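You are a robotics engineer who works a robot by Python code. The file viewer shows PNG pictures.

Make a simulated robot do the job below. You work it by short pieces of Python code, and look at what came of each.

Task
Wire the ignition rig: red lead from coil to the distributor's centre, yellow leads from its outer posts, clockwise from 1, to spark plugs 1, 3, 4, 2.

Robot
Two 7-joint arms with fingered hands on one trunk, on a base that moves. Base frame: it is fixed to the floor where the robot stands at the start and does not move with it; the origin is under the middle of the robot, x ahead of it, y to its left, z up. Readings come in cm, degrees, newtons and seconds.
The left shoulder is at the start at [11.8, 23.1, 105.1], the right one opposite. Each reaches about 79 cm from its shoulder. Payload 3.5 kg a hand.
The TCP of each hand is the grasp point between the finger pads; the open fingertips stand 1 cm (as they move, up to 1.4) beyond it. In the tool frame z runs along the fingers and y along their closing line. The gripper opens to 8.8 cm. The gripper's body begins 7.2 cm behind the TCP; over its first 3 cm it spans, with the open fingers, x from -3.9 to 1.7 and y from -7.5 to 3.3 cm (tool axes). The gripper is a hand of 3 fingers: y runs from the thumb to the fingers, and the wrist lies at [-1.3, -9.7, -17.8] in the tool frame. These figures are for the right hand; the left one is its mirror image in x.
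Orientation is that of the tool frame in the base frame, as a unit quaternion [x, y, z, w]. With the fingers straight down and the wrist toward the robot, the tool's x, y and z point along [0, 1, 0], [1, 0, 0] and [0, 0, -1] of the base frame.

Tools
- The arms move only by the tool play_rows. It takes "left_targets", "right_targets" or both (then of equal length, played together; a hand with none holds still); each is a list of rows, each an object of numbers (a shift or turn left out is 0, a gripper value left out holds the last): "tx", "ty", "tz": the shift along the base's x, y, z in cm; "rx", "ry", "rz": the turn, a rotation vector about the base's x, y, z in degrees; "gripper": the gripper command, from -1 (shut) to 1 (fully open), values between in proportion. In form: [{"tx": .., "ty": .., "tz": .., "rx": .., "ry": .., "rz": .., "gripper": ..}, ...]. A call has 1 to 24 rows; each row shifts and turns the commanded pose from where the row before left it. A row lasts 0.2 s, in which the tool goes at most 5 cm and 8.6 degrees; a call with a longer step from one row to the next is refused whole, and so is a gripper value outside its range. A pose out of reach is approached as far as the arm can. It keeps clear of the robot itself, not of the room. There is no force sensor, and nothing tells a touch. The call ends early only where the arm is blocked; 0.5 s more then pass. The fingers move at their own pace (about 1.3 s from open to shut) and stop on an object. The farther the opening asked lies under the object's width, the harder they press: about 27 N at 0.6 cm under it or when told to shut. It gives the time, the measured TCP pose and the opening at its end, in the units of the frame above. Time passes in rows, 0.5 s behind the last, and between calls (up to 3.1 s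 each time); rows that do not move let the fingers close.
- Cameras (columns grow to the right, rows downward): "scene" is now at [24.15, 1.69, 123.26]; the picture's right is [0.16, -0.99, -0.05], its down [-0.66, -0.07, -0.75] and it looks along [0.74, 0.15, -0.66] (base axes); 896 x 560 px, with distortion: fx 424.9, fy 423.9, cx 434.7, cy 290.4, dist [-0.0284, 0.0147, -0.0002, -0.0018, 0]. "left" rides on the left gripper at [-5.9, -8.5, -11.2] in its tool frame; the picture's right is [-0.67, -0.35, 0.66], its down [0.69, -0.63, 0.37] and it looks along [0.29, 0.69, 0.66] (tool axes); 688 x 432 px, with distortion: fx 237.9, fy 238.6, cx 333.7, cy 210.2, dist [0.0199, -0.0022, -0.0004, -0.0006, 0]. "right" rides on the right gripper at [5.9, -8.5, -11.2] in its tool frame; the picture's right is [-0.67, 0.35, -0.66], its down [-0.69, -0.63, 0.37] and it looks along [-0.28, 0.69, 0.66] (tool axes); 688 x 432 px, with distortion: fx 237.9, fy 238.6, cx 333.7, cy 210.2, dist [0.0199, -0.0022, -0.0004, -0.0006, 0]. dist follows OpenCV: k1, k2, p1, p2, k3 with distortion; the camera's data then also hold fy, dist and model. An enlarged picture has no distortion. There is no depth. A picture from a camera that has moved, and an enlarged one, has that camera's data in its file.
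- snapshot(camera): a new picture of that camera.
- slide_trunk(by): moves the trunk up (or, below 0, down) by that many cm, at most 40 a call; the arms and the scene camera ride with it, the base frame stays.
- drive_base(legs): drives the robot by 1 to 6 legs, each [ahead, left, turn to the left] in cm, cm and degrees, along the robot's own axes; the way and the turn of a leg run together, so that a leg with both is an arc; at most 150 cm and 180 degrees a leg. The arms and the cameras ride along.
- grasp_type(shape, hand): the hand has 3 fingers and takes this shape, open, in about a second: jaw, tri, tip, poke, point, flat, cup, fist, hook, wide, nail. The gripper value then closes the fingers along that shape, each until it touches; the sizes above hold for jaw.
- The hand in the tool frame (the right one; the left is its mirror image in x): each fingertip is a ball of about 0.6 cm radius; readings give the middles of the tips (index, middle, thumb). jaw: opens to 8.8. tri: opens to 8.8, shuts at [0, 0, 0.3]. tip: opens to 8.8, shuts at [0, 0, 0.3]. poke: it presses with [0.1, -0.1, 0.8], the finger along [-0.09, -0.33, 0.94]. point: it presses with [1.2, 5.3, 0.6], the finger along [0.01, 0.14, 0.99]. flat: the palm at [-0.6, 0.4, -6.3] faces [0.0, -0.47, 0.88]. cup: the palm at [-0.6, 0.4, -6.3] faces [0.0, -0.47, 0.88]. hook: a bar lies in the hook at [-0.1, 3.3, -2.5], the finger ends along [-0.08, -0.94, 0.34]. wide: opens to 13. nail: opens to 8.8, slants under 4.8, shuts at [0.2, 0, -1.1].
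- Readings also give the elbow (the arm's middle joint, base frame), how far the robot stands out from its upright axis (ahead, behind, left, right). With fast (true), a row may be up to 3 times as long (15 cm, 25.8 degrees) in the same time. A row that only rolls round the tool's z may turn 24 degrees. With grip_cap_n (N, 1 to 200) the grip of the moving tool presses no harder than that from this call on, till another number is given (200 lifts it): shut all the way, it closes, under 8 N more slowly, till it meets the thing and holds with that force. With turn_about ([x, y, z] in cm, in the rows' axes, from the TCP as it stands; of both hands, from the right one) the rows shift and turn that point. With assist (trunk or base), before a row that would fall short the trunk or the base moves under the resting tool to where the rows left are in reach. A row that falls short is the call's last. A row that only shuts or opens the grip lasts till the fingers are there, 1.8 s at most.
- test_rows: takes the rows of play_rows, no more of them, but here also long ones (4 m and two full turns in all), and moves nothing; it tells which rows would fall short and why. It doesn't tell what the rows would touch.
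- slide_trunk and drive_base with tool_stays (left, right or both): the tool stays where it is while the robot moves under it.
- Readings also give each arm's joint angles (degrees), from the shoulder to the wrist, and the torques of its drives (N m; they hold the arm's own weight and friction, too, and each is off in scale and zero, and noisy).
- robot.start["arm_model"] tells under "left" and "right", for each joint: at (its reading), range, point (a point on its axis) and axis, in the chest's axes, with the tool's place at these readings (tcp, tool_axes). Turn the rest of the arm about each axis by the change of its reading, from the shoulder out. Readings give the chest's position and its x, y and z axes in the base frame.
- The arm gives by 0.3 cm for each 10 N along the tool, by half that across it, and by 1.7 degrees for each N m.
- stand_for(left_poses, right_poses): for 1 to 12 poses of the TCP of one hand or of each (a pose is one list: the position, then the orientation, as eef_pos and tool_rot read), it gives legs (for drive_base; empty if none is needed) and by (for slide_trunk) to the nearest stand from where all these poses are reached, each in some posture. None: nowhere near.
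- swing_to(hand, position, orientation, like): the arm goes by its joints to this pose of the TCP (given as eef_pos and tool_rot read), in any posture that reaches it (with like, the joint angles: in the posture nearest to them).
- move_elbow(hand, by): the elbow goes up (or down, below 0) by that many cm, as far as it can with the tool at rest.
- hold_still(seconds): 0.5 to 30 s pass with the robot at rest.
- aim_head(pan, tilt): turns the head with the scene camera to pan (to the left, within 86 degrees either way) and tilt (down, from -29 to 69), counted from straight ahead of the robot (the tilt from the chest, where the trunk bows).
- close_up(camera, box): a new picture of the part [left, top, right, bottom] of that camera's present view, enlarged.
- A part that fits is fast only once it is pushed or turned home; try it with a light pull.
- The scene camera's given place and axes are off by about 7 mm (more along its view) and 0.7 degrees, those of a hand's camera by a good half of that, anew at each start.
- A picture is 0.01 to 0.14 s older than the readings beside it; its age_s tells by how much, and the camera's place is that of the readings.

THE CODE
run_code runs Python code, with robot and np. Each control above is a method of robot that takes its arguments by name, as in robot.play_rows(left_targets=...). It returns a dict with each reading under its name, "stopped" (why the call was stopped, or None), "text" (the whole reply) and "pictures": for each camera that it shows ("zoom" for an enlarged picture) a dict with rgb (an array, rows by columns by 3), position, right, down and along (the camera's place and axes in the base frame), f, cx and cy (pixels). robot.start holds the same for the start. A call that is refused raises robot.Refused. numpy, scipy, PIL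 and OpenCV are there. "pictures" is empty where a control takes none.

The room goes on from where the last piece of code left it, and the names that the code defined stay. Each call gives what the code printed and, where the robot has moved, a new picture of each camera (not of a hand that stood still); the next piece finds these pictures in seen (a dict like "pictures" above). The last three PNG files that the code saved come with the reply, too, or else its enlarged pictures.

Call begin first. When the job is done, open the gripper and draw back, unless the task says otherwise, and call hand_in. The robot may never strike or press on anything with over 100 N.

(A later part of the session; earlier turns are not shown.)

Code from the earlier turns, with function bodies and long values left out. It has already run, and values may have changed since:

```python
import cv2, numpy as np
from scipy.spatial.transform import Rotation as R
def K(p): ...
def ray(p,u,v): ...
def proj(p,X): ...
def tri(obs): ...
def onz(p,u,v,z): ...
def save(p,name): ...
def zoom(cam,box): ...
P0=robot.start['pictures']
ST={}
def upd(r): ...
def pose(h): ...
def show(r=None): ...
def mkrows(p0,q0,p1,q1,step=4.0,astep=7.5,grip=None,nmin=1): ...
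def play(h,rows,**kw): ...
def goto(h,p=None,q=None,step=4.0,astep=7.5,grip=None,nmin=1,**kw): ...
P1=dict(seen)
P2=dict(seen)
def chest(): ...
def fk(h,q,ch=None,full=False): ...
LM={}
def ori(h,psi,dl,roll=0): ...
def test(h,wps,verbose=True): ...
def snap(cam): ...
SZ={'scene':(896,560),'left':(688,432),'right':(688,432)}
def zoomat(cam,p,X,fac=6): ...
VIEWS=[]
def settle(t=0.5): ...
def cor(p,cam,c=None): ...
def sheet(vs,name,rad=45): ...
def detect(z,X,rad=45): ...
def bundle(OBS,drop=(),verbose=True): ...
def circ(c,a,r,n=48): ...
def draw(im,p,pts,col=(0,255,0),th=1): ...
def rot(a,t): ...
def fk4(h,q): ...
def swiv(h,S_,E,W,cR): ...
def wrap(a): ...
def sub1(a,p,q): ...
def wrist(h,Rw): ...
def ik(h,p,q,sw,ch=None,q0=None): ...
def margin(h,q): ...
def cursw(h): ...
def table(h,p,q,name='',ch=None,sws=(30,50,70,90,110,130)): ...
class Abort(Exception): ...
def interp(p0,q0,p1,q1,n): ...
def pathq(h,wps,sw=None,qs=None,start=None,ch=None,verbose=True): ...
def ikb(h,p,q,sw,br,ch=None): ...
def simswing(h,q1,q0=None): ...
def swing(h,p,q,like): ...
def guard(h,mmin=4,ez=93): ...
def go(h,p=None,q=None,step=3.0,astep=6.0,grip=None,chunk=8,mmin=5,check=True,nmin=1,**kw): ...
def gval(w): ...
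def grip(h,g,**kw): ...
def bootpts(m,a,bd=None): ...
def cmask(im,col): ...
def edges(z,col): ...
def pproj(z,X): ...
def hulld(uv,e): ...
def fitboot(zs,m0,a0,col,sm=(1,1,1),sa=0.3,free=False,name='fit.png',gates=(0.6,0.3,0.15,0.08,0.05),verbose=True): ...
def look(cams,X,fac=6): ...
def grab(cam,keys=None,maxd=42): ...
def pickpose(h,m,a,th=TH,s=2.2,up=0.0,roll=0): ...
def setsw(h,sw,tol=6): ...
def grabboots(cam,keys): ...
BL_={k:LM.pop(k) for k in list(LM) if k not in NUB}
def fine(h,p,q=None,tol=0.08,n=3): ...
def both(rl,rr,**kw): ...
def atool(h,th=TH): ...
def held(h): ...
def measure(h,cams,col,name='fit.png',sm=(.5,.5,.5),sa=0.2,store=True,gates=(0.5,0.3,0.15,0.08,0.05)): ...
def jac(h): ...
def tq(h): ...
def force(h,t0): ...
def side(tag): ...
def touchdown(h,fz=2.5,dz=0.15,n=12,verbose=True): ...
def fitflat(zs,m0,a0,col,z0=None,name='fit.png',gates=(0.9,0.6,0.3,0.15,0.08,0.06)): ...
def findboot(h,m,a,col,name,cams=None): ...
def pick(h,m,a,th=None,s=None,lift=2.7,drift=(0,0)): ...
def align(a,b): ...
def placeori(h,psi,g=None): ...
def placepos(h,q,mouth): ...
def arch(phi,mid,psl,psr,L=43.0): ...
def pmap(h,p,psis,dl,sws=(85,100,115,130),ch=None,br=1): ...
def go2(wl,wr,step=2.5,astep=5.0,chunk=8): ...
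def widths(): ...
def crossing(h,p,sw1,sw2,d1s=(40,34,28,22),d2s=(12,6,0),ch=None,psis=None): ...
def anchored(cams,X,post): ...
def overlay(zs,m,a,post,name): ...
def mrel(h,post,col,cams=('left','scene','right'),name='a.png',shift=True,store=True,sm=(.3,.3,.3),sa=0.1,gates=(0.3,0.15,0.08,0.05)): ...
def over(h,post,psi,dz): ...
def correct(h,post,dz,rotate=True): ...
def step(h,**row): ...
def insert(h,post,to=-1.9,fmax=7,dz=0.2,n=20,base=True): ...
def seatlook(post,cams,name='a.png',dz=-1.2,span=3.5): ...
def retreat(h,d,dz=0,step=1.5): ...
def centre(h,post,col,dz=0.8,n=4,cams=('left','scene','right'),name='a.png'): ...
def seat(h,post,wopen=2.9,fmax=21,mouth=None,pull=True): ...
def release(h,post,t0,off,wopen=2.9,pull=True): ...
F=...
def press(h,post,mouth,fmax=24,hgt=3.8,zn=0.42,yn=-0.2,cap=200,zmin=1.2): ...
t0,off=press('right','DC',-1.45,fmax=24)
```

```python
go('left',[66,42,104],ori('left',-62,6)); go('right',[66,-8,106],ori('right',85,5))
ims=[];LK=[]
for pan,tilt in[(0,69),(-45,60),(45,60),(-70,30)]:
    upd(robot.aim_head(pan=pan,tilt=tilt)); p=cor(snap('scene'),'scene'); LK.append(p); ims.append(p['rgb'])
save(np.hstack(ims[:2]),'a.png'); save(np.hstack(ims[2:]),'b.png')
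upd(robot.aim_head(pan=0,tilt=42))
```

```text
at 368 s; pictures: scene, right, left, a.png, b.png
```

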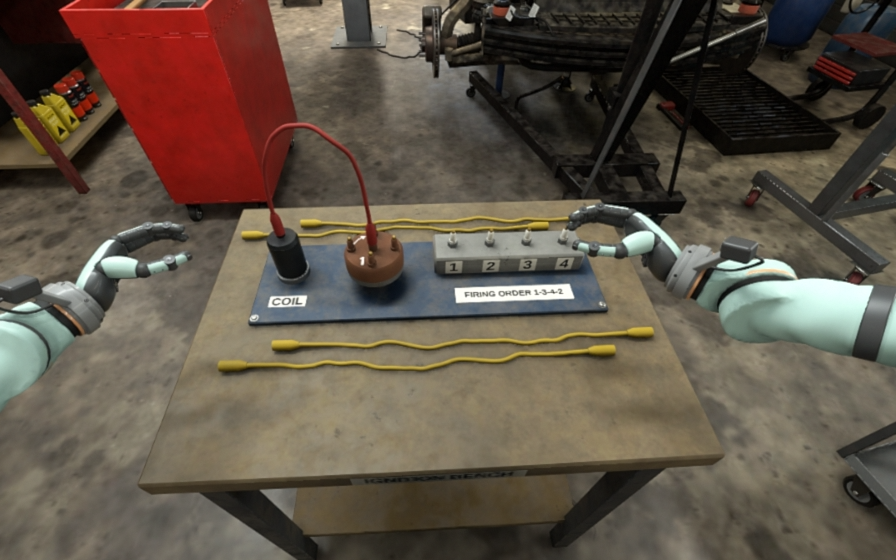

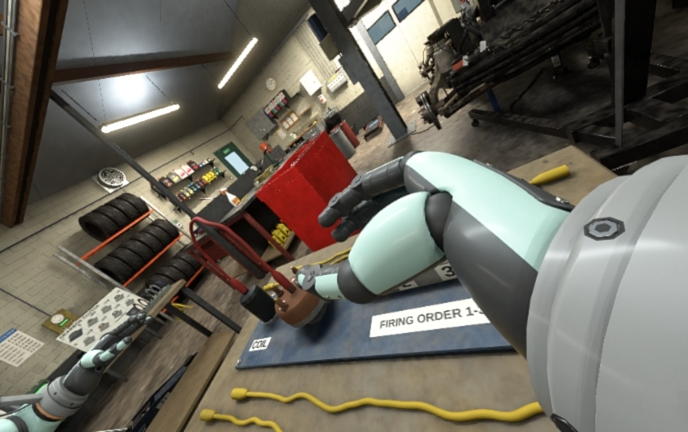

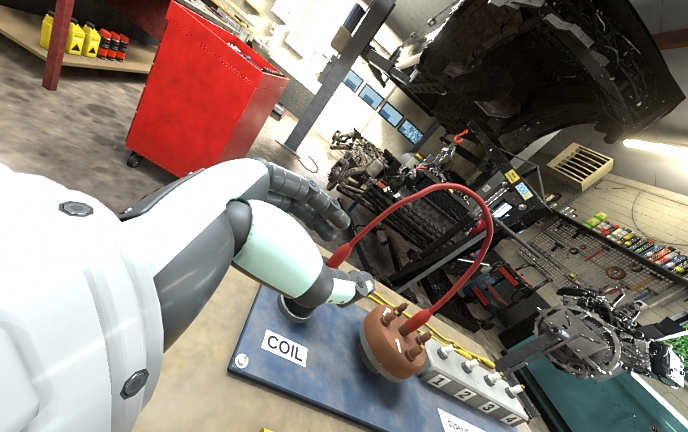

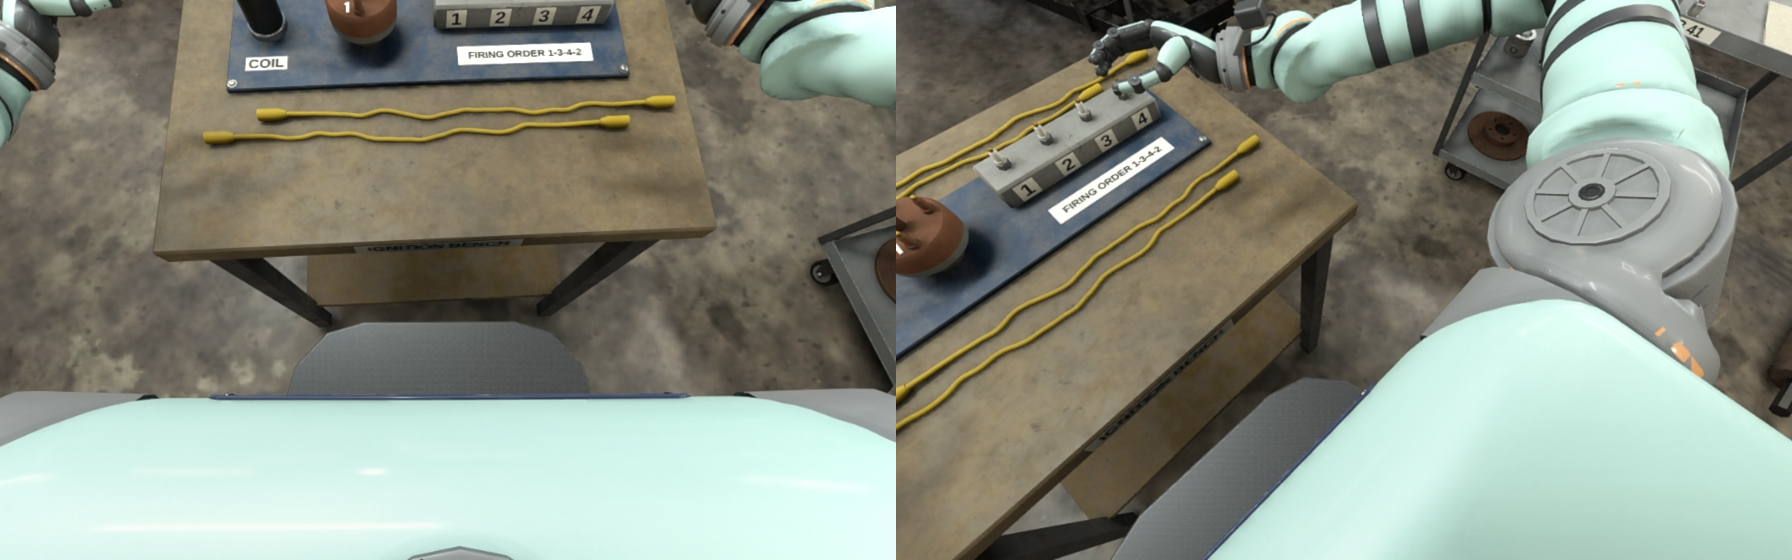

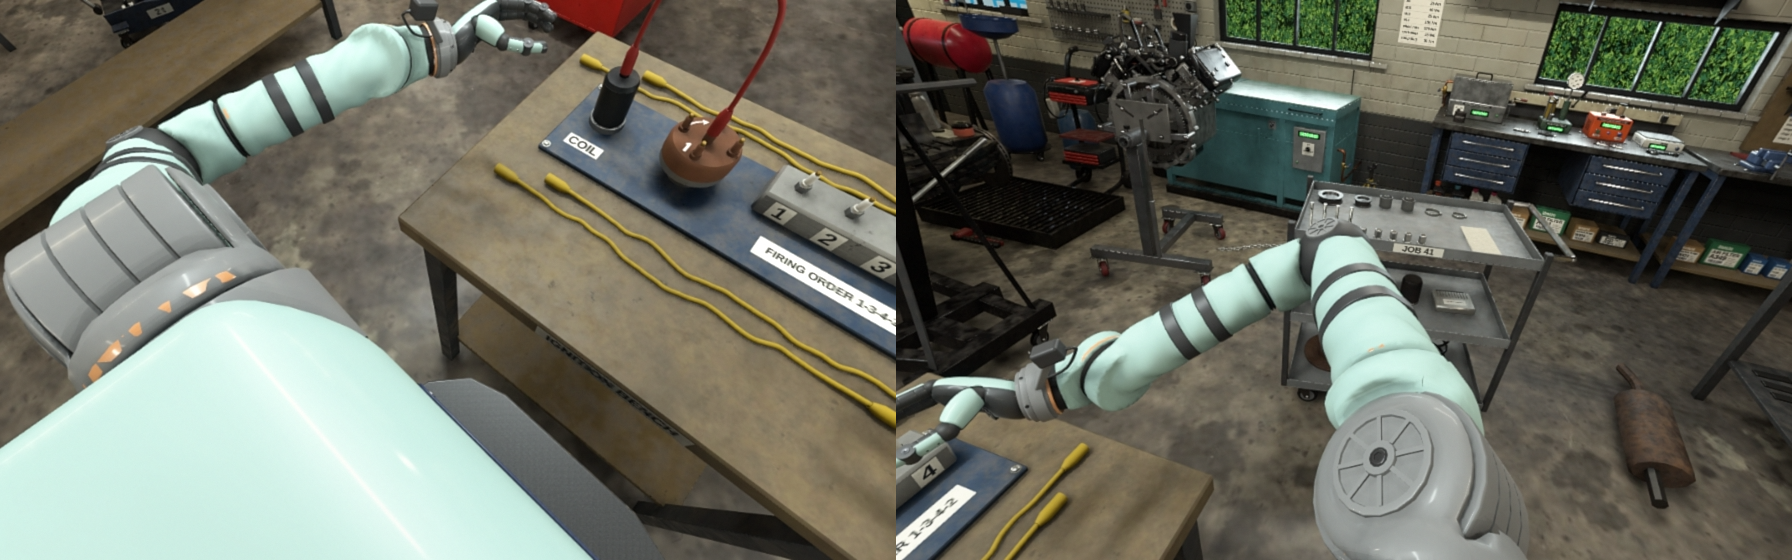

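```python
p=LK[0]; print(p['position'])
for z in(20,30,45,60,70): print(z,'base front',onz(p,432,322,z),'corner',onz(p,520,322,z),onz(p,586,372,z),onz(p,290,378,z))
print('legs',onz(p,326,326,0),onz(p,543,316,0))
S1=cor(P1['scene'],'scene'); S2=cor(P2['scene'],'scene')
for z in (15,20,25,30): print(z,'shelf',onz(p,430,302,z),onz(S1,430,492,z),onz(S2,430,477,z))
print('cart',onz(p,822,280,0),onz(LK[3],410,400,0),onz(LK[3],588,410,0))
for poses in ([[97,-23.6,83.1]+list(ori('right',95,92).as_quat())],[[94.4,-12.6,83.1]+list(ori('right',95,92).as_quat())]):
    print(robot.stand_for(right_poses=[[float(x) for x in q] for q in poses])['text'])
```

```text
[ 23.79   9.67 137.47]
20 base front [44.25 10.15 20.  ] corner [ 44.24 -14.55  20.  ] [ 30.33 -32.04  20.  ] [28.78 48.65 20.  ]
30 base front [42.51 10.11 30.  ] corner [ 42.5  -12.49  30.  ] [ 29.78 -28.49  30.  ] [28.35 45.33 30.  ]
45 base front [39.9  10.04 45.  ] corner [39.89 -9.39 45.  ] [ 28.94 -23.16  45.  ] [27.72 40.35 45.  ]
60 base front [37.28  9.98 60.  ] corner [37.28 -6.3  60.  ] [ 28.11 -17.84  60.  ] [27.08 35.38 60.  ]
70 base front [35.54  9.94 70.  ] corner [35.54 -4.24 70.  ] [ 27.55 -14.29  70.  ] [26.65 32.06 70.  ]
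legs [46.38 44.86  0.  ] [ 49.73 -26.39   0.  ]
15 shelf [51.11 10.77 15.  ] [52.15 10.12 15.  ] [51.22 10.53 15.  ]
20 shelf [50.   10.72 20.  ] [50.57  9.79 20.  ] [50.44 10.49 20.  ]
25 shelf [48.88 10.68 25.  ] [48.98  9.46 25.  ] [49.65 10.45 25.  ]
30 shelf [47.77 10.63 30.  ] [47.4   9.14 30.  ] [48.87 10.41 30.  ]
cart [  62.17 -123.45    0.  ] [  63.85 -120.96    0.  ] [ -11.55 -149.05    0.  ]
legs: [[7.5, -7.5, 0.0], [0.0, 0.0, 15.0]]
by: -20.0
legs: [[7.5, 0.0, 0.0], [0.0, 0.0, 15.0]]
by: -20.0
at 368 s; pictures: scene
```

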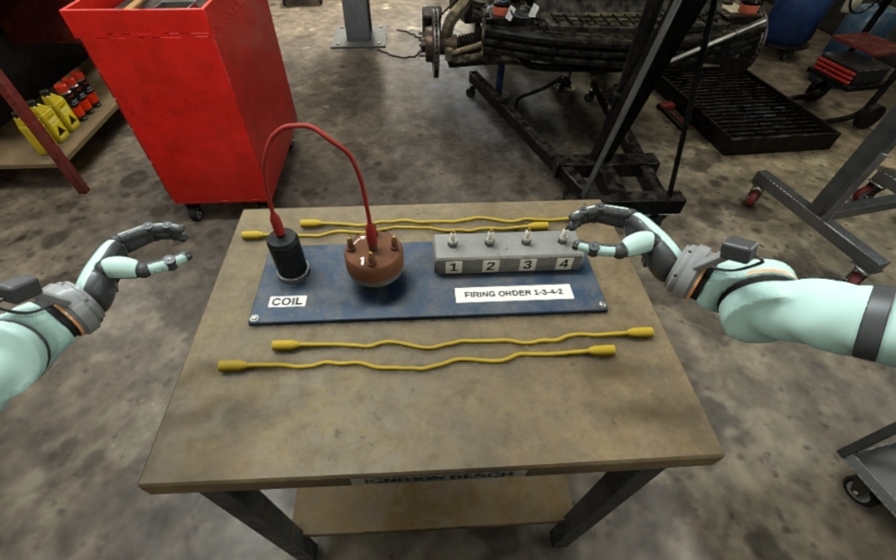

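```python
print(S2['position'])
for z in(15,25,35): print(z,onz(S2,435,545,z),onz(S2,440,553,z))
Rr0=cor(P0['right'],'right'); L0=cor(P0['left'],'left')
for z in(15,25,35): print(z,[onz(Rr0,*uv,z) for uv in[(8,355),(55,378),(100,410)]],[onz(L0,*uv,z) for uv in[(628,400),(660,378)]])
CH=[(np.array([5.78,0.08,103.53])-[0.35,-0.09,0],16.75),(np.array([18.37,8.96,107.17])-[14.12,9.16,0],14.2),(np.array([15.23,9.0,115.41])-[14.12,9.16,0],7.76),(np.array([-0.09,0,119.6])-[0.35,-0.09,0],5.27)]
print([ (v['st']['chest position'],np.round(np.degrees(np.arcsin(-v['st']['chest axes'][0][2])),1)) for v in (VIEWS[0],VIEWS[12],VIEWS[20])])
def mkch(bx,by,hd,zc):
    zs=[c[0][2] for c in CH]; x=np.interp(zc,zs,[c[0][0] for c in CH]); t=np.interp(zc,zs,[c[1] for c in CH])
    if zc<zs[0]: x+= (zs[0]-zc)*0.35; t+=(zs[0]-zc)*0.75
    Rz=R.from_euler('z',hd,degrees=True); return np.array([bx,by,0])+Rz.apply([x,0,0])+[0,0,zc],(Rz*R.from_euler('y',t,degrees=True)).as_matrix()
for b in[(19,0,10,104),(19,-5,15,104),(20,-5,20,107),(20,0,15,100)]:
    ch=mkch(*b); print(b)
    for P_ in([97,-23.6,83.1],[94.4,-12.6,83.1]):
        s=''
        for sw in(70,90,110):
            r=ik('right',P_,ori('right',95,92),sw,ch)
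            s+=' | none' if r is None or not r[0] else f' | {np.round(r[0][0]).astype(int)} m{margin("right",r[0][0]):.0f} ez{r[1][2]:.0f}'
        print('  ',s)
```

```text
[ 33.65   9.66 126.86]
15 [36.74  9.29 15.  ] [35.17  8.16 15.  ]
25 [36.47  9.32 25.  ] [35.04  8.29 25.  ]
35 [36.19  9.35 35.  ] [34.9   8.43 35.  ]
15 [array([23.04, 10.3 , 15.  ]), array([22.93, -1.1 , 15.  ]), array([ 21.28, -15.08,  15.  ])] [array([21.75, 18.96, 15.  ]), array([23.04,  9.45, 15.  ])]
25 [array([23.82,  9.21, 25.  ]), array([23.72, -1.1 , 25.  ]), array([ 22.22, -13.74,  25.  ])] [array([22.87, 18.87, 25.  ]), array([24.05, 10.19, 25.  ])]
35 [array([24.59,  8.12, 35.  ]), array([24.51, -1.09, 35.  ]), array([ 23.17, -12.4 ,  35.  ])] [array([23.98, 18.78, 35.  ]), array([25.05, 10.93, 35.  ])]
[([18.37, 8.96, 107.17], np.float64(13.8)), ([15.0, 9.04, 116.07], np.float64(7.4)), ([13.99, 9.13, 118.99], np.float64(5.6))]
(19, 0, 10, 104)
    | [ 75  56 -40  61  77 -75  43] m59 ez98 | [ 85  62 -65  61  87 -63  45] m59 ez102 | [ 99  64 -92  62  98 -51  45] m55 ez107
    | [ 78  49 -45  71  72 -84  63] m69 ez97 | [ 89  55 -68  71  80 -72  67] m69 ez103 | [103  57 -94  71  88 -58  68] m53 ez108
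(19, -5, 15, 104)
    | [ 70  59 -37  69  75 -80  53] m67 ez97 | [ 82  67 -62  69  83 -67  56] m67 ez102 | [ 98  69 -92  70  92 -53  56] m55 ez108
    | [ 76  51 -44  75  71 -88  71] m69 ez97 | [ 88  58 -67  75  79 -76  74] m69 ez102 | [103  60 -94  75  86 -61  77] m53 ez108
(20, -5, 20, 107)
    | [ 57  63 -30  74  72 -78  54] m70 ez98 | [ 68  72 -55  75  79 -65  58] m69 ez104 | [ 88  76 -87  75  85 -51  60] m60 ez109
    | [ 65  56 -39  80  68 -87  72] m64 ez98 | [ 77  64 -63  81  74 -74  78] m63 ez104 | [ 95  67 -92  81  79 -60  81] m55 ez110
(20, 0, 15, 100)
    | [ 68  69 -29  77  82 -85  51] m67 ez95 | [ 81  78 -56  77  89 -70  53] m67 ez100 | [105  82 -94  78  97 -55  52] m53 ez106
    | [ 74  62 -37  86  78 -95  71] m58 ez94 | [ 89  71 -63  86  84 -80  74] m58 ez100 | [110  73 -96  87  89 -63  75] m51 ez107
at 368 s; pictures: none, as the robot has not moved
```

```python
def swingto(h,p,q,sw,br,zmin=100,sim=False):
    q1=ikb(h,p,q,sw,br); q0=np.array(ST[h+'_joint angles'])
    if margin(h,q1)<6: raise Abort(f'swing margin {q1}')
    Ps=np.array([fk(h,q0+(q1-q0)*t)[0] for t in np.linspace(0,1,13)])
    print('swing',h,np.round(q1),'tcp box',Ps.min(0),Ps.max(0))
    if sim: return
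    if Ps[:,2].min()<zmin: raise Abort('swing low')
    swing(h,p,q,q1); print('  ->',ST[h+'_joint angles'])
go('left',[60,46,116],ori('left',-66,6)); go('right',[62,-16,116],ori('right',88,5))
swingto('left',[52,46,124],ori('left',-85,70),85,-1); swingto('right',[60,-22,122],ori('right',95,85),90,-1)
r=upd(robot.drive_base(legs=[[4.5,-9,0],[0,0,10]])); show(r)
```

```text
swing left [108. 120. -75. 117. 137. -81.  59.] tcp box [ 52.    32.18 116.27] [ 60.62  46.35 123.99]
  -> [98.4, 121.4, -66.4, 117.3, 138.9, -78.6, 57.2]
swing right [ 99.  97. -65. 111. 123. -87.  63.] tcp box [ 60.   -22.01 115.94] [ 69.77 -15.95 122.  ]
  -> [94.7, 97.5, -60.4, 111.9, 123.5, -87.3, 63.5]
left [ 49.28  43.28 124.1 ] x [-0.24  0.91 -0.34] y [0.97 0.26 0.  ] z [ 0.09 -0.33 -0.94] w 3.49 q [104.6, 120.8, -72.2, 117.6, 137.8, -79.7, 58.2] elb [11.81, 51.48, 129.97]
right [ 69.22 -22.29 122.16] x [-0.26  0.96  0.08] y [ 0.96  0.26 -0.  ] z [-0.02  0.08 -1.  ] w 3.12 q [94.9, 97.4, -60.4, 112.1, 123.3, -87.6, 63.9] elb [42.2, -47.36, 130.67]
t 378.7 base [18.46, -0.37, 10.4] chest [18.48, 0.0, 118.96] trunk [-26.7, 18.7] out [51.1, 24.5, 59.3, 57.7]
at 379 s; pictures: scene, right, left
```

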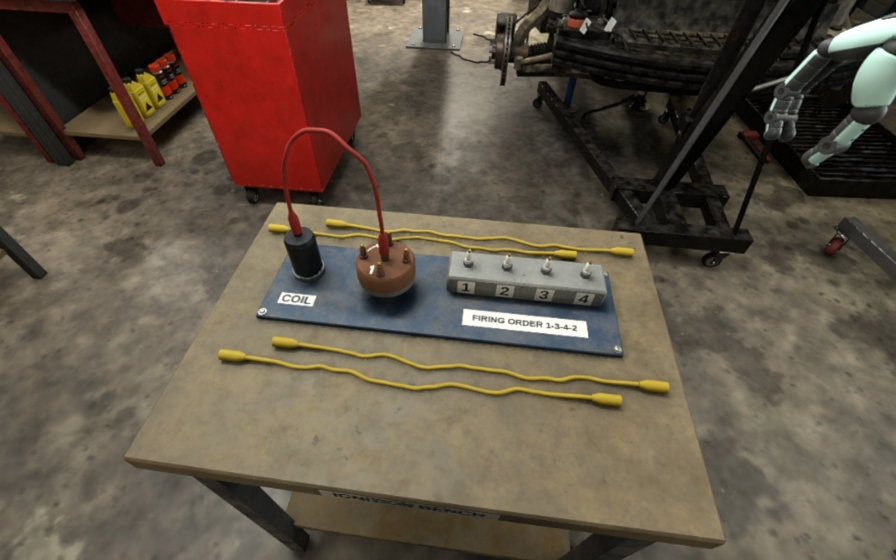

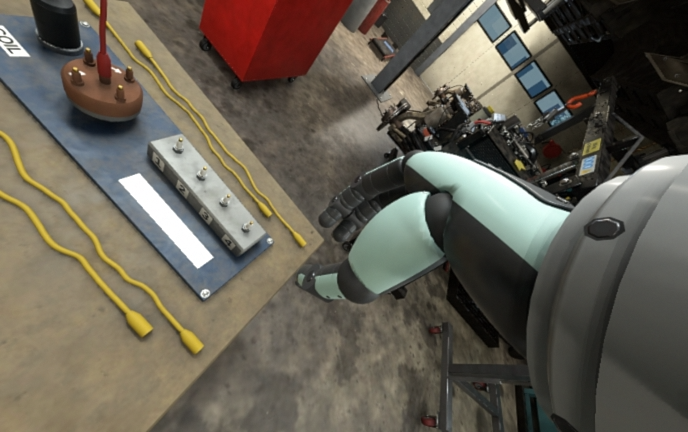

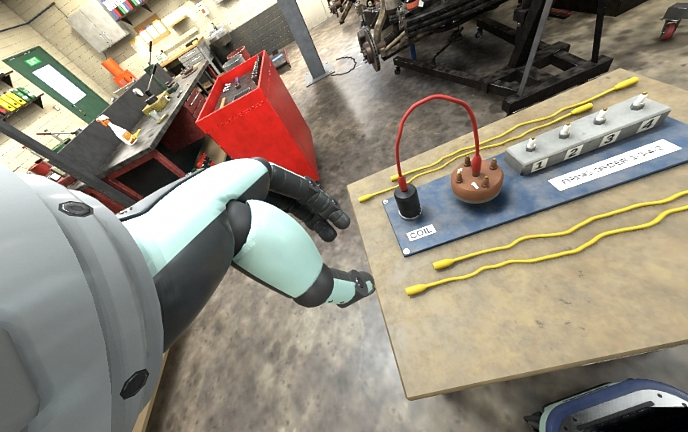

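```python
r=upd(robot.slide_trunk(by=-14)); show(r)
def nubcheck(cams,keys):
    for c in cams:
        p=cor(snap(c),c); W,H=SZ[c]
        for k in keys:
            u,v=proj(p,LM[k])
            if not(15<u<W-15 and 15<v<H-15) or (LM[k]-p['position'])@p['along']<3: continue
            z=cor(zoomat(c,p,LM[k]),c); b,(u,v),rpx=detect(z,LM[k],rad=25)
            if b is not None:
                s=((LM[k]-z['position'])@z['along'])/z['f']; print(c,k,'offset (base axes)',((b[1]-u)*z['right']+(b[2]-v)*z['down'])*s,round(b[4],2))
go('right',[90,-17,100],ori('right',95,90)); settle(); show()
nubcheck(['right','scene'],['D1','DR','P1','P2','P3','P4'])
mC,aC=findboot('right',[94.5,-14.4],[.08,-1],'y','a.png'); mD,aD=findboot('right',[97.1,-25.2],[.1,-1],'y','b.png',cams=['right','scene'])
```

```text
left [ 49.27  43.1  110.21] x [-0.24  0.91 -0.34] y [0.97 0.26 0.  ] z [ 0.09 -0.33 -0.94] w 3.49 q [82.2, 142.7, -46.1, 121.1, 156.3, -69.9, 41.4] elb [10.1, 46.05, 119.53]
right [ 69.26 -22.49 108.22] x [-0.26  0.96  0.08] y [0.97 0.26 0.  ] z [-0.02  0.08 -1.  ] w 3.12 q [86.6, 108.1, -34.6, 119.6, 131.6, -93.4, 68.2] elb [43.48, -47.88, 114.57]
t 381.0 base [18.46, -0.36, 10.3] chest [23.93, 0.98, 104.24] trunk [-12.7, 32.7] out [51.0, 24.5, 54.0, 58.8]
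left [ 49.46  42.98 109.99] x [-0.25  0.91 -0.34] y [ 0.97  0.26 -0.01] z [ 0.08 -0.33 -0.94] w 3.49 q [82.2, 142.7, -46.4, 121.4, 156.1, -69.6, 41.3] elb [10.23, 46.36, 119.6]
right [ 90.04 -17.06  99.62] x [-0.09  1.    0.  ] y [ 1.    0.09 -0.01] z [-0.01  0.   -1.  ] w 3.12 q [89.3, 65.0, -42.3, 81.9, 96.1, -102.7, 69.6] elb [60.36, -36.44, 106.28]
t 383.7 base [18.46, -0.36, 10.3] chest [24.17, 0.91, 104.24] trunk [-12.7, 32.7] out [72.4, 24.4, 54.0, 50.3]
right P3 offset (base axes) [-0.14 -0.05 -0.13] 2.05
right P4 offset (base axes) [-0.14 -0.1  -0.12] 1.68
scene D1 offset (base axes) [-0.01  0.   -0.01] 1.81
scene P1 offset (base axes) [-0.02 -0.02 -0.02] 1.51
scene P2 offset (base axes) [-0.04 -0.01 -0.03] 1.44
scene P3 offset (base axes) [-0.02 -0.03 -0.02] 1.82
flat mouth [ 94.08 -13.96  82.85] axis [0.056, -0.998, 0.0] n [218] grow 0.002
flat mouth [ 97.05 -25.01  82.85] axis [0.089, -0.996, 0.0] n [62, 157] grow -0.007
at 384 s; pictures: scene, right, left, a.png, b.png
```

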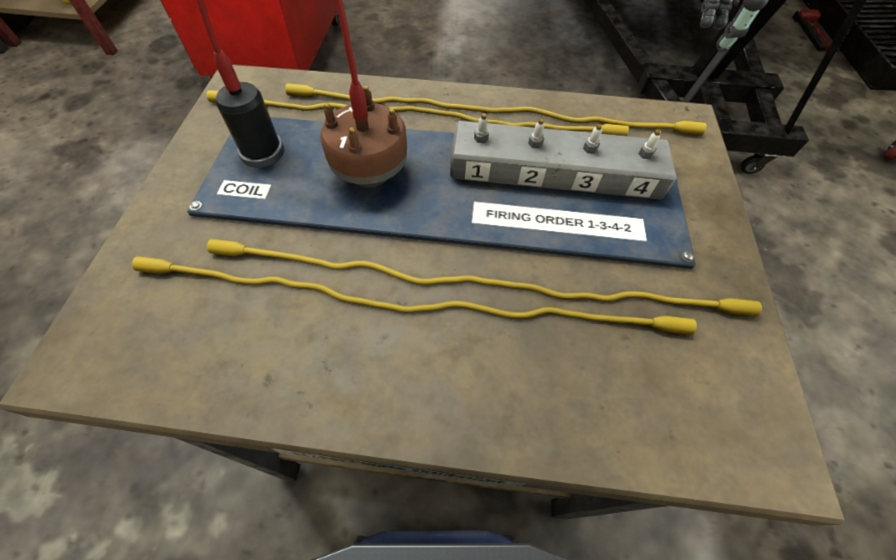

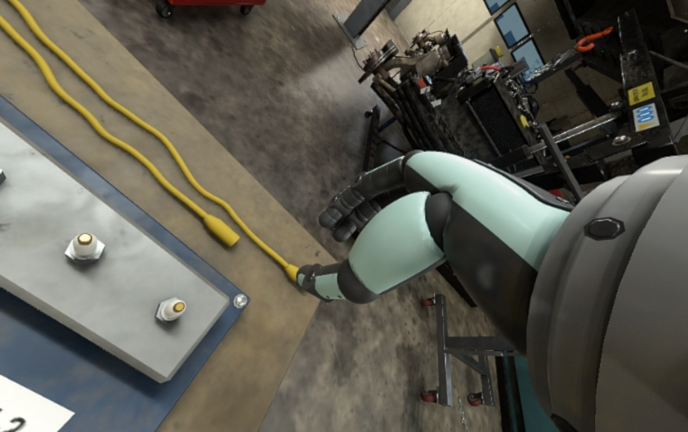

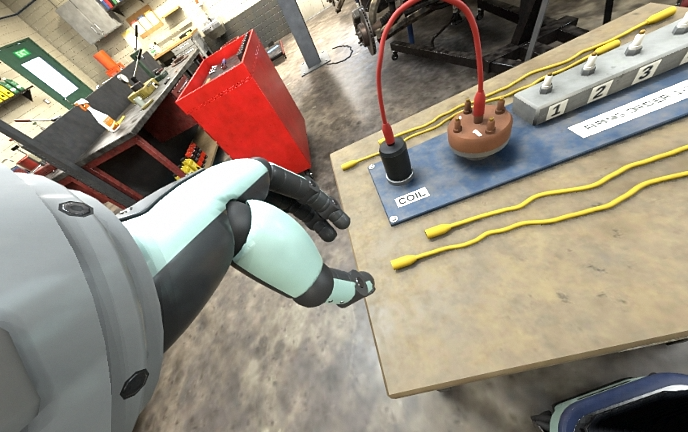

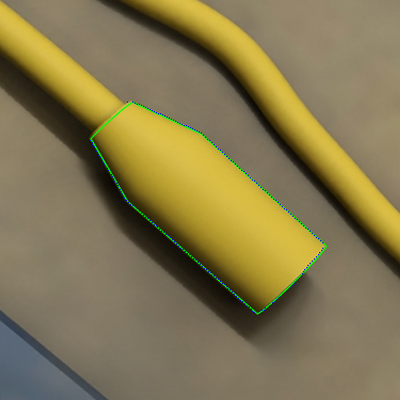

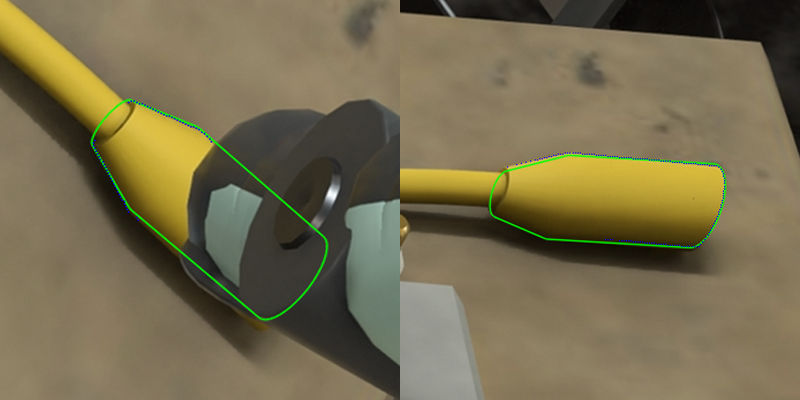

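```python
grip('right',gval(3.5)); P_,Q_=pickpose('right',mD,aD,th=88,s=1.7,up=6); go('right',P_+[0,-2,0],Q_); settle()
mD,aD=findboot('right',mD,aD,'y','b.png')
pick('right',mD,aD,th=88,drift=(0,0.3))
_=measure('right',['right','scene'],'y','a.png'); show()
```

```text
flat mouth [ 97.03 -25.29  82.85] axis [0.04, -0.999, 0.0] n [278] grow 0.021
fine [ 0.05 -0.19 -0.07]
down [ 97.01 -23.68  83.01] [ 0.22 -0.5   3.86]
closed 1.17 [[0.67, 1.0, 0.33], [-0.79, 0.86, 0.32], [0.16, -1.38, 0.19]]
lifted 1.14 [[0.67, 1.0, 0.33], [-0.79, 0.86, 0.32], [0.01, -1.46, 0.14]]
mouth [ 96.36 -24.8   85.59] axis [-0.022, -0.999, 0.029] n [162, 119] 
right in tool: mouth [-1.3  -0.68  0.01] axis [-0.998, -0.065, 0.01] s 1.34 nearest [ 0.04 -0.6  -0.01] theta 89
left [ 49.45  43.16 110.01] x [-0.25  0.91 -0.34] y [ 0.97  0.26 -0.01] z [ 0.08 -0.33 -0.94] w 3.49 q [82.3, 142.9, -46.0, 121.1, 156.7, -70.2, 41.4] elb [10.09, 45.95, 119.13]
right [ 96.99 -23.47  85.54] x [-0.04  1.   -0.04] y [ 1.    0.04 -0.  ] z [ 0.   -0.04 -1.  ] w 1.14 q [78.2, 58.7, -43.8, 62.9, 79.1, -78.0, 49.1] elb [60.55, -35.07, 100.11]
t 400.0 base [18.46, -0.36, 10.3] chest [24.24, 0.92, 104.1] trunk [-12.7, 32.7] out [77.2, 24.4, 54.0, 49.1]
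at 400 s; pictures: scene, right, b.png, a.png
```

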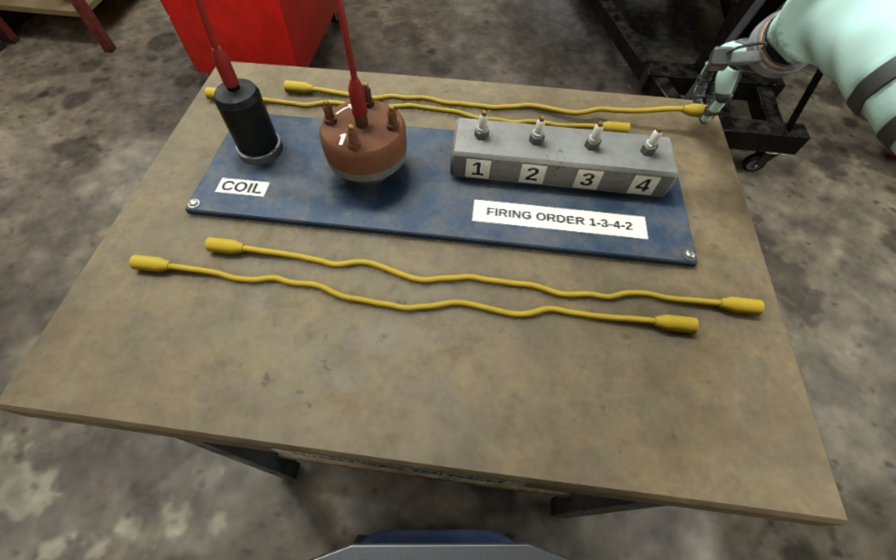

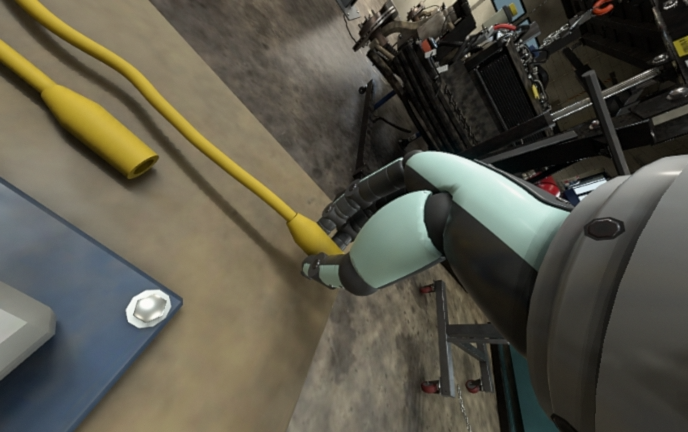

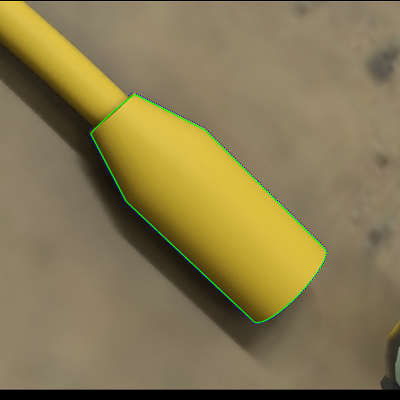

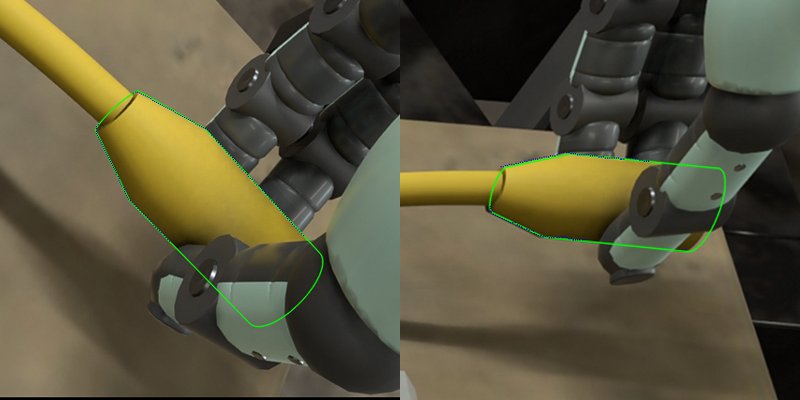

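```python
def hang(dl,fwd,psi=92): return R.from_euler('y',-fwd,degrees=True)*ori('right',psi,dl)
def held_ok(h):
    if ST[h+'_gripper_width']<0.6: raise Abort(f'{h} lost grip {ST[h+"_gripper_width"]}')
go('right',[96,-22,92],hang(100,8),step=2,astep=4); held_ok('right')
go('right',[94,-20,101],hang(112,22),step=2,astep=4); held_ok('right'); show()
for i in range(2):
    r=upd(robot.slide_trunk(by=9)); show(r); held_ok('right'); guard('right')
upd(robot.aim_head(pan=-10,tilt=30))
```

```text
left [ 49.41  43.17 110.  ] x [-0.25  0.91 -0.34] y [ 0.97  0.26 -0.01] z [ 0.08 -0.33 -0.94] w 3.49 q [82.2, 142.8, -46.3, 121.2, 156.3, -69.8, 41.3] elb [9.87, 46.22, 119.6]
right [ 93.95 -19.83 100.97] x [ 0.11  0.93 -0.36] y [0.93 0.04 0.37] z [ 0.36 -0.37 -0.86] w 1.14 q [87.6, 63.9, -47.9, 90.4, 61.8, -101.1, 74.8] elb [60.86, -35.8, 104.74]
t 402.6 base [18.46, -0.36, 10.3] chest [24.0, 0.97, 104.23] trunk [-12.7, 32.7] out [74.0, 24.4, 54.0, 50.0]
left [ 49.56  43.24 118.82] x [-0.24  0.91 -0.34] y [0.97 0.26 0.  ] z [ 0.09 -0.33 -0.94] w 3.49 q [65.9, 134.2, -41.0, 118.1, 150.6, -64.3, 41.5] elb [9.68, 47.2, 130.45]
right [ 94.23 -19.92 109.78] x [ 0.11  0.93 -0.36] y [0.93 0.04 0.38] z [ 0.36 -0.37 -0.86] w 0.88 q [71.7, 43.4, -24.6, 77.9, 42.1, -99.5, 56.4] elb [58.51, -31.01, 108.06]
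t 404.4 base [18.46, -0.36, 10.3] chest [20.35, 0.24, 114.01] trunk [-21.7, 23.7] out [73.8, 24.5, 55.4, 44.9]
left [ 49.67  43.25 127.82] x [-0.24  0.91 -0.34] y [0.97 0.26 0.  ] z [ 0.09 -0.33 -0.94] w 3.49 q [52.3, 126.8, -32.4, 114.2, 146.1, -64.3, 44.6] elb [9.63, 48.37, 139.46]
right [ 94.28 -20.04 118.76] x [ 0.1   0.93 -0.36] y [0.93 0.04 0.37] z [ 0.35 -0.37 -0.86] w 0.0 q [67.5, 25.7, -4.1, 66.9, 20.5, -92.7, 37.7] elb [56.23, -24.17, 115.4]
t 406.1 base [18.46, -0.36, 10.3] chest [17.64, -0.22, 123.26] trunk [-30.7, 14.7] out [73.2, 24.5, 56.7, 36.9]
Traceback (most recent call last):
  File "code67", line 8, in <module>
    r=upd(robot.slide_trunk(by=9)); show(r); held_ok('right'); guard('right')
                                             ~~~~~~~^^^^^^^^^
  File "code67", line 4, in held_ok
    if ST[h+'_gripper_width']<0.6: raise Abort(f'{h} lost grip {ST[h+"_gripper_width"]}')
                                   ^^^^^^^^^^^^^^^^^^^^^^^^^^^^^^^^^^^^^^^^^^^^^^^^^^^^^^
Abort: right lost grip 0.0
at 406 s; pictures: scene, right, left
```

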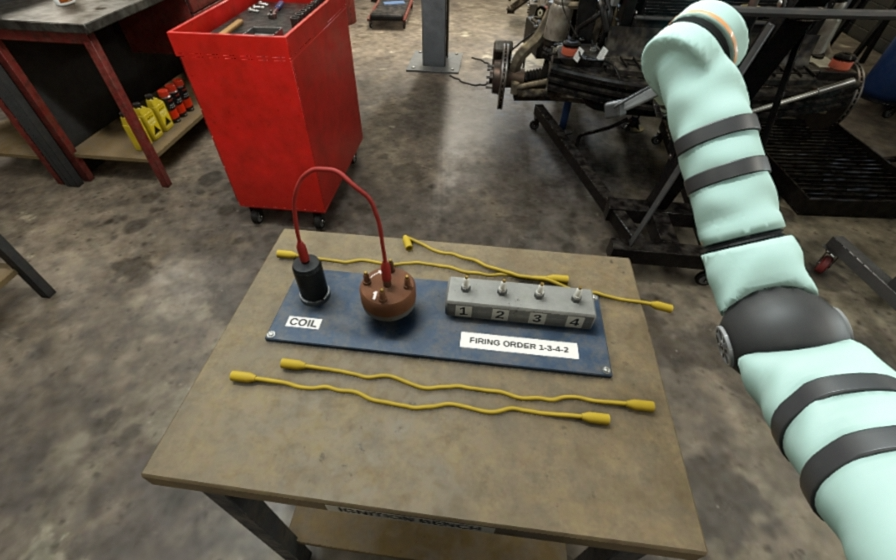

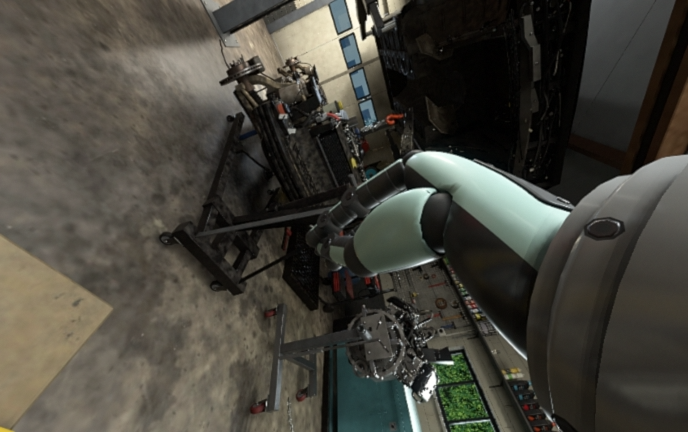

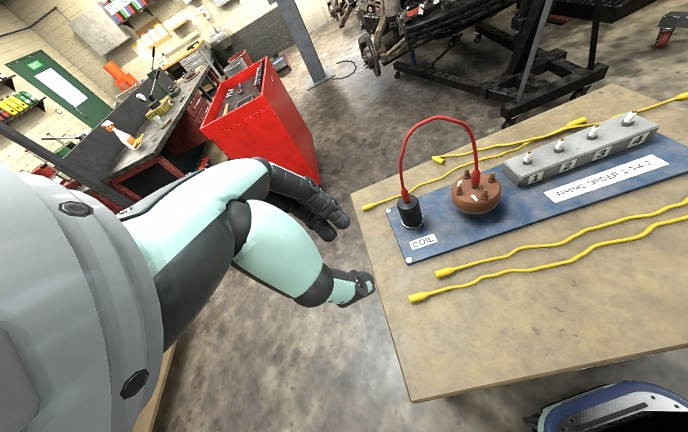

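```python
settle(2)
z1=cor(zoom('scene',[370,215,520,309]),'scene'); z2=cor(zoom('scene',[530,245,690,345]),'scene'); z3=cor(zoom('left',[410,120,520,190]),'left')
```

```text
at 408 s; pictures: scene, 929_zoom.png, 930_zoom.png, 931_zoom.png
```

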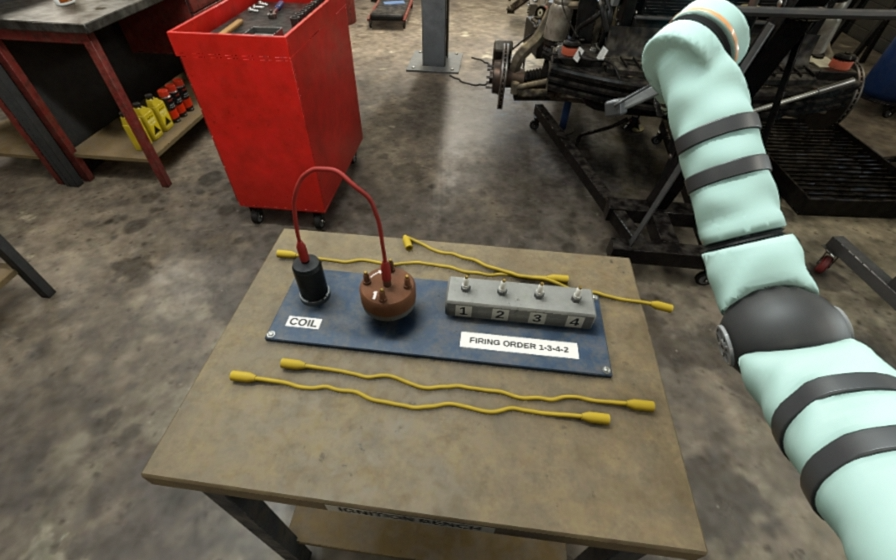

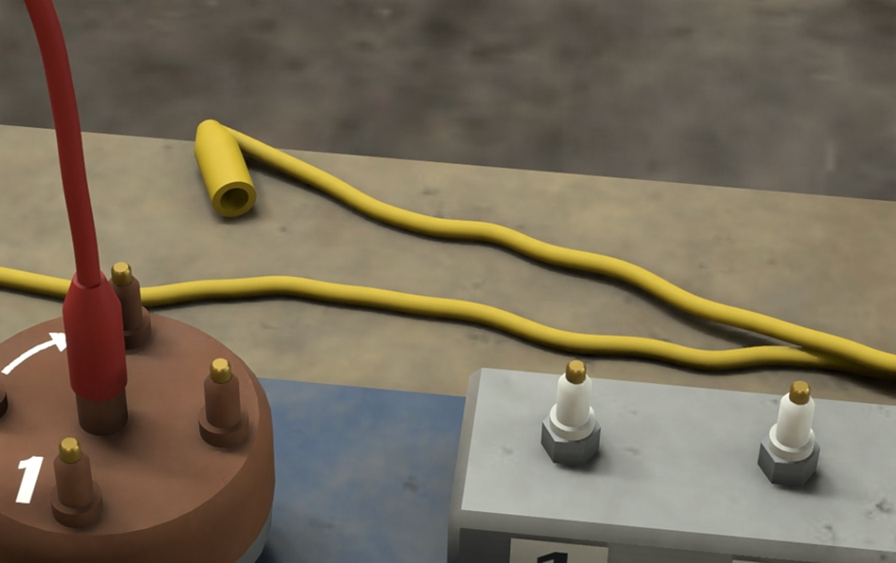

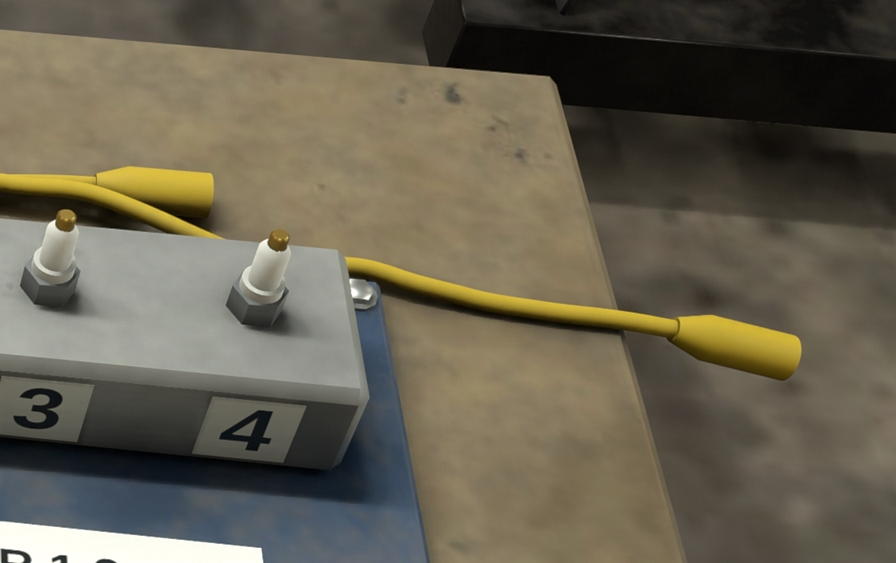

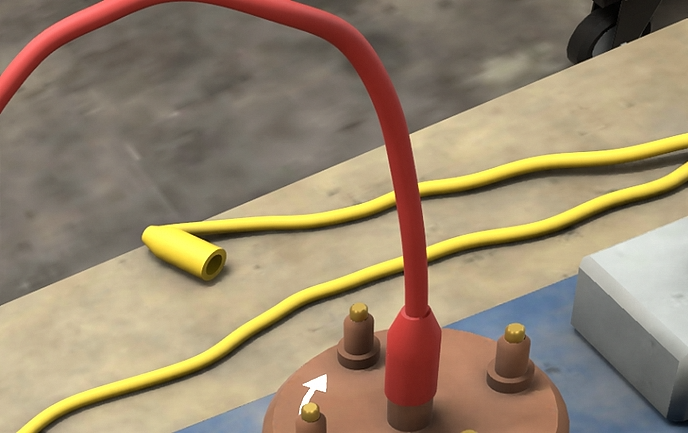

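```python
grip('right',gval(3.4),grip_cap_n=200)
swingto('right',[66,-24,122],ori('right',100,88),85,-1)
swingto('left',[54,44,122],ori('left',-78,85),85,-1)
r=upd(robot.drive_base(legs=[[0,0,-10.3],[-2.5,8,0]])); show(r)
r=upd(robot.slide_trunk(by=-4)); upd(robot.aim_head(pan=0,tilt=42)); show(r)
```

```text
swing right [ 59.  95. -27. 121. 116. -95.  76.] tcp box [ 66.   -24.01 119.22] [ 93.92 -20.09 128.98]
  -> [58.9, 96.3, -26.6, 121.7, 116.4, -94.6, 76.2]
swing left [ 38. 100.  -9. 114. 118. -89.  64.] tcp box [ 49.2   42.66 122.  ] [ 54.   44.  128.1]
  -> [38.6, 102.1, -10.8, 114.5, 119.2, -85.9, 63.0]
left [ 58.52  45.27 121.9 ] x [-0.03  1.   -0.09] y [ 1.    0.03 -0.  ] z [ 0.   -0.09 -1.  ] w 3.49 q [38.5, 102.2, -10.8, 114.5, 119.3, -85.7, 62.9] elb [24.65, 60.6, 131.46]
right [ 58.36 -23.68 122.11] x [0.01 1.   0.04] y [ 1.   -0.01  0.  ] z [ 0.    0.04 -1.  ] w 3.31 q [59.1, 96.3, -26.6, 121.5, 116.7, -94.9, 76.2] elb [28.57, -44.37, 130.83]
t 415.5 base [15.88, 7.82, 0.0] chest [14.78, 8.28, 123.18] trunk [-30.7, 14.7] out [47.9, 25.7, 60.1, 58.7]
left [ 58.71  44.92 117.82] x [-0.03  1.   -0.09] y [ 1.    0.03 -0.  ] z [-0.   -0.09 -1.  ] w 3.49 q [38.9, 112.3, -14.7, 116.4, 121.9, -74.6, 57.7] elb [23.28, 59.74, 131.0]
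right [ 58.4  -24.06 118.01] x [0.01 1.   0.04] y [ 1.   -0.01  0.  ] z [ 0.    0.04 -1.  ] w 3.31 q [62.7, 101.1, -29.3, 123.5, 117.8, -90.9, 75.0] elb [28.14, -44.13, 127.99]
t 417.6 base [15.89, 7.79, 0.0] chest [16.0, 7.81, 119.04] trunk [-26.7, 18.7] out [48.0, 25.7, 59.2, 59.3]
at 418 s; pictures: scene, right, left
```

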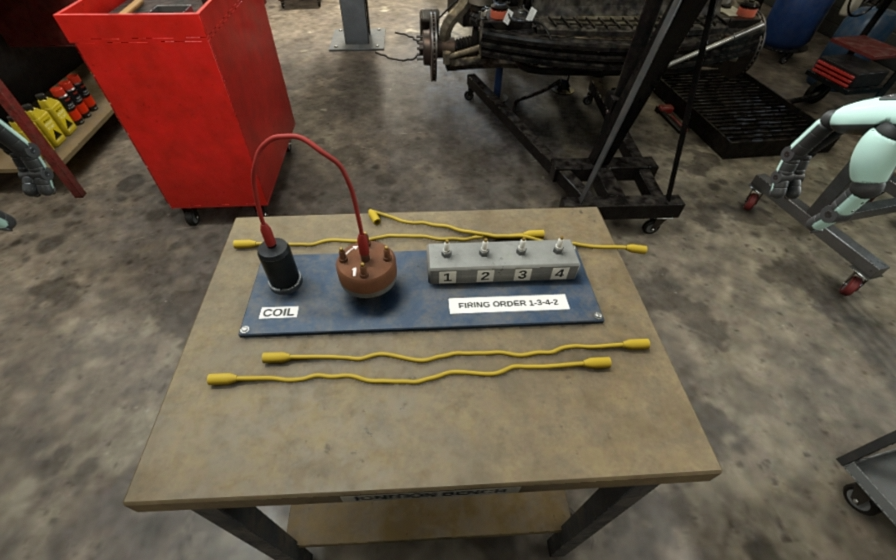

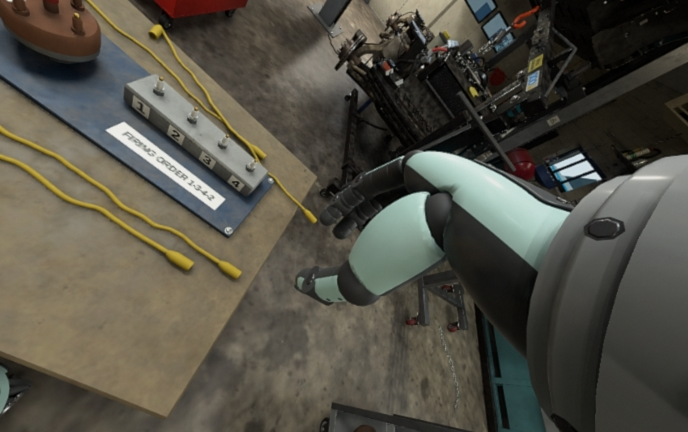

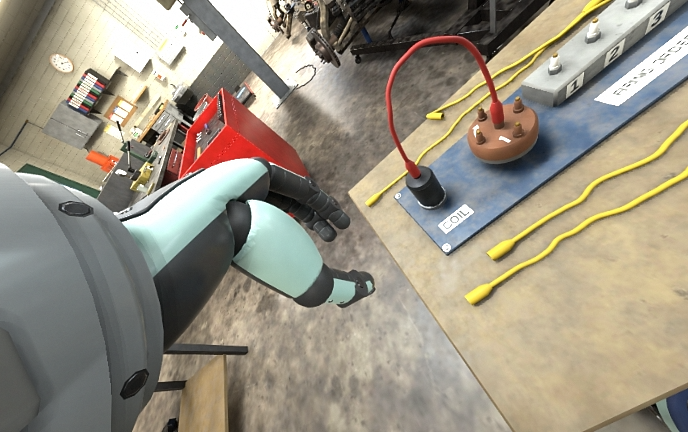

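```python
from scipy.ndimage import map_coordinates
_edges=edges
def edges(z,col):
    e,n=_edges(z,col)
    if len(e)==0: return e,n
    im=cv2.GaussianBlur(z['rgb'].astype(np.float32),(0,0),1.0); t=np.arange(-5,5.01,0.5)
    P=e[:,None,:]+t[None,:,None]*n[:,None,:]
    pr=np.stack([map_coordinates(im[...,c],[P[...,1],P[...,0]],order=1,mode='nearest') for c in range(3)],-1)
    g=np.linalg.norm(pr[:,2:]-pr[:,:-2],axis=2); w=np.clip(g-0.6*g.max(1,keepdims=True),0,None)+1e-9
    return e+((w*t[1:-1]).sum(1)/w.sum(1))[:,None]*n,n
TH=86; SG=1.6; CAP=22
mL=BL_['BL']+1.5*np.array([-.04,1,0]); mR=BL_['BR']+1.5*np.array([.08,-1,0]); aL=np.array([-.04,1,0]); aR=np.array([.08,-1,0])
for h,m,a in(('left',mL,aL),('right',mR,aR)):
    P_,Q_=pickpose(h,m,a,th=TH,s=-0.3,up=7); go(h,P_+[0,0,10],Q_); setsw(h,88); go(h,P_,Q_)
settle()
mL,aL=findboot('left',mL,aL,'y','a.png'); mR,aR=findboot('right',mR,aR,'y','b.png')
print(BL_['BL']+1.5*aL,BL_['BR']+1.5*aR); show()
```

```text
Traceback (most recent call last):
  File "code70", line 15, in <module>
    P_,Q_=pickpose(h,m,a,th=TH,s=-0.3,up=7); go(h,P_+[0,0,10],Q_); setsw(h,88); go(h,P_,Q_)
                                             ~~^^^^^^^^^^^^^^^^^^
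  File "code23", line 13, in go
    if c['m']<mmin or c['ez']<93 or c['jump']>40: raise Abort(f'precheck {h} m {c["m"]:.0f} ez {c["ez"]:.0f} jump {c["jump"]:.0f} q {c["q"]}')
                                                  ^^^^^^^^^^^^^^^^^^^^^^^^^^^^^^^^^^^^^^^^^^^^^^^^^^^^^^^^^^^^^^^^^^^^^^^^^^^^^^^^^^^^^^^^^^^^
Abort: precheck left m 19 ez 122 jump 114 q [ 70.56  81.98 -67.56 122.27  77.37 -79.54  90.06]
at 418 s; pictures: none, as the robot has not moved
```

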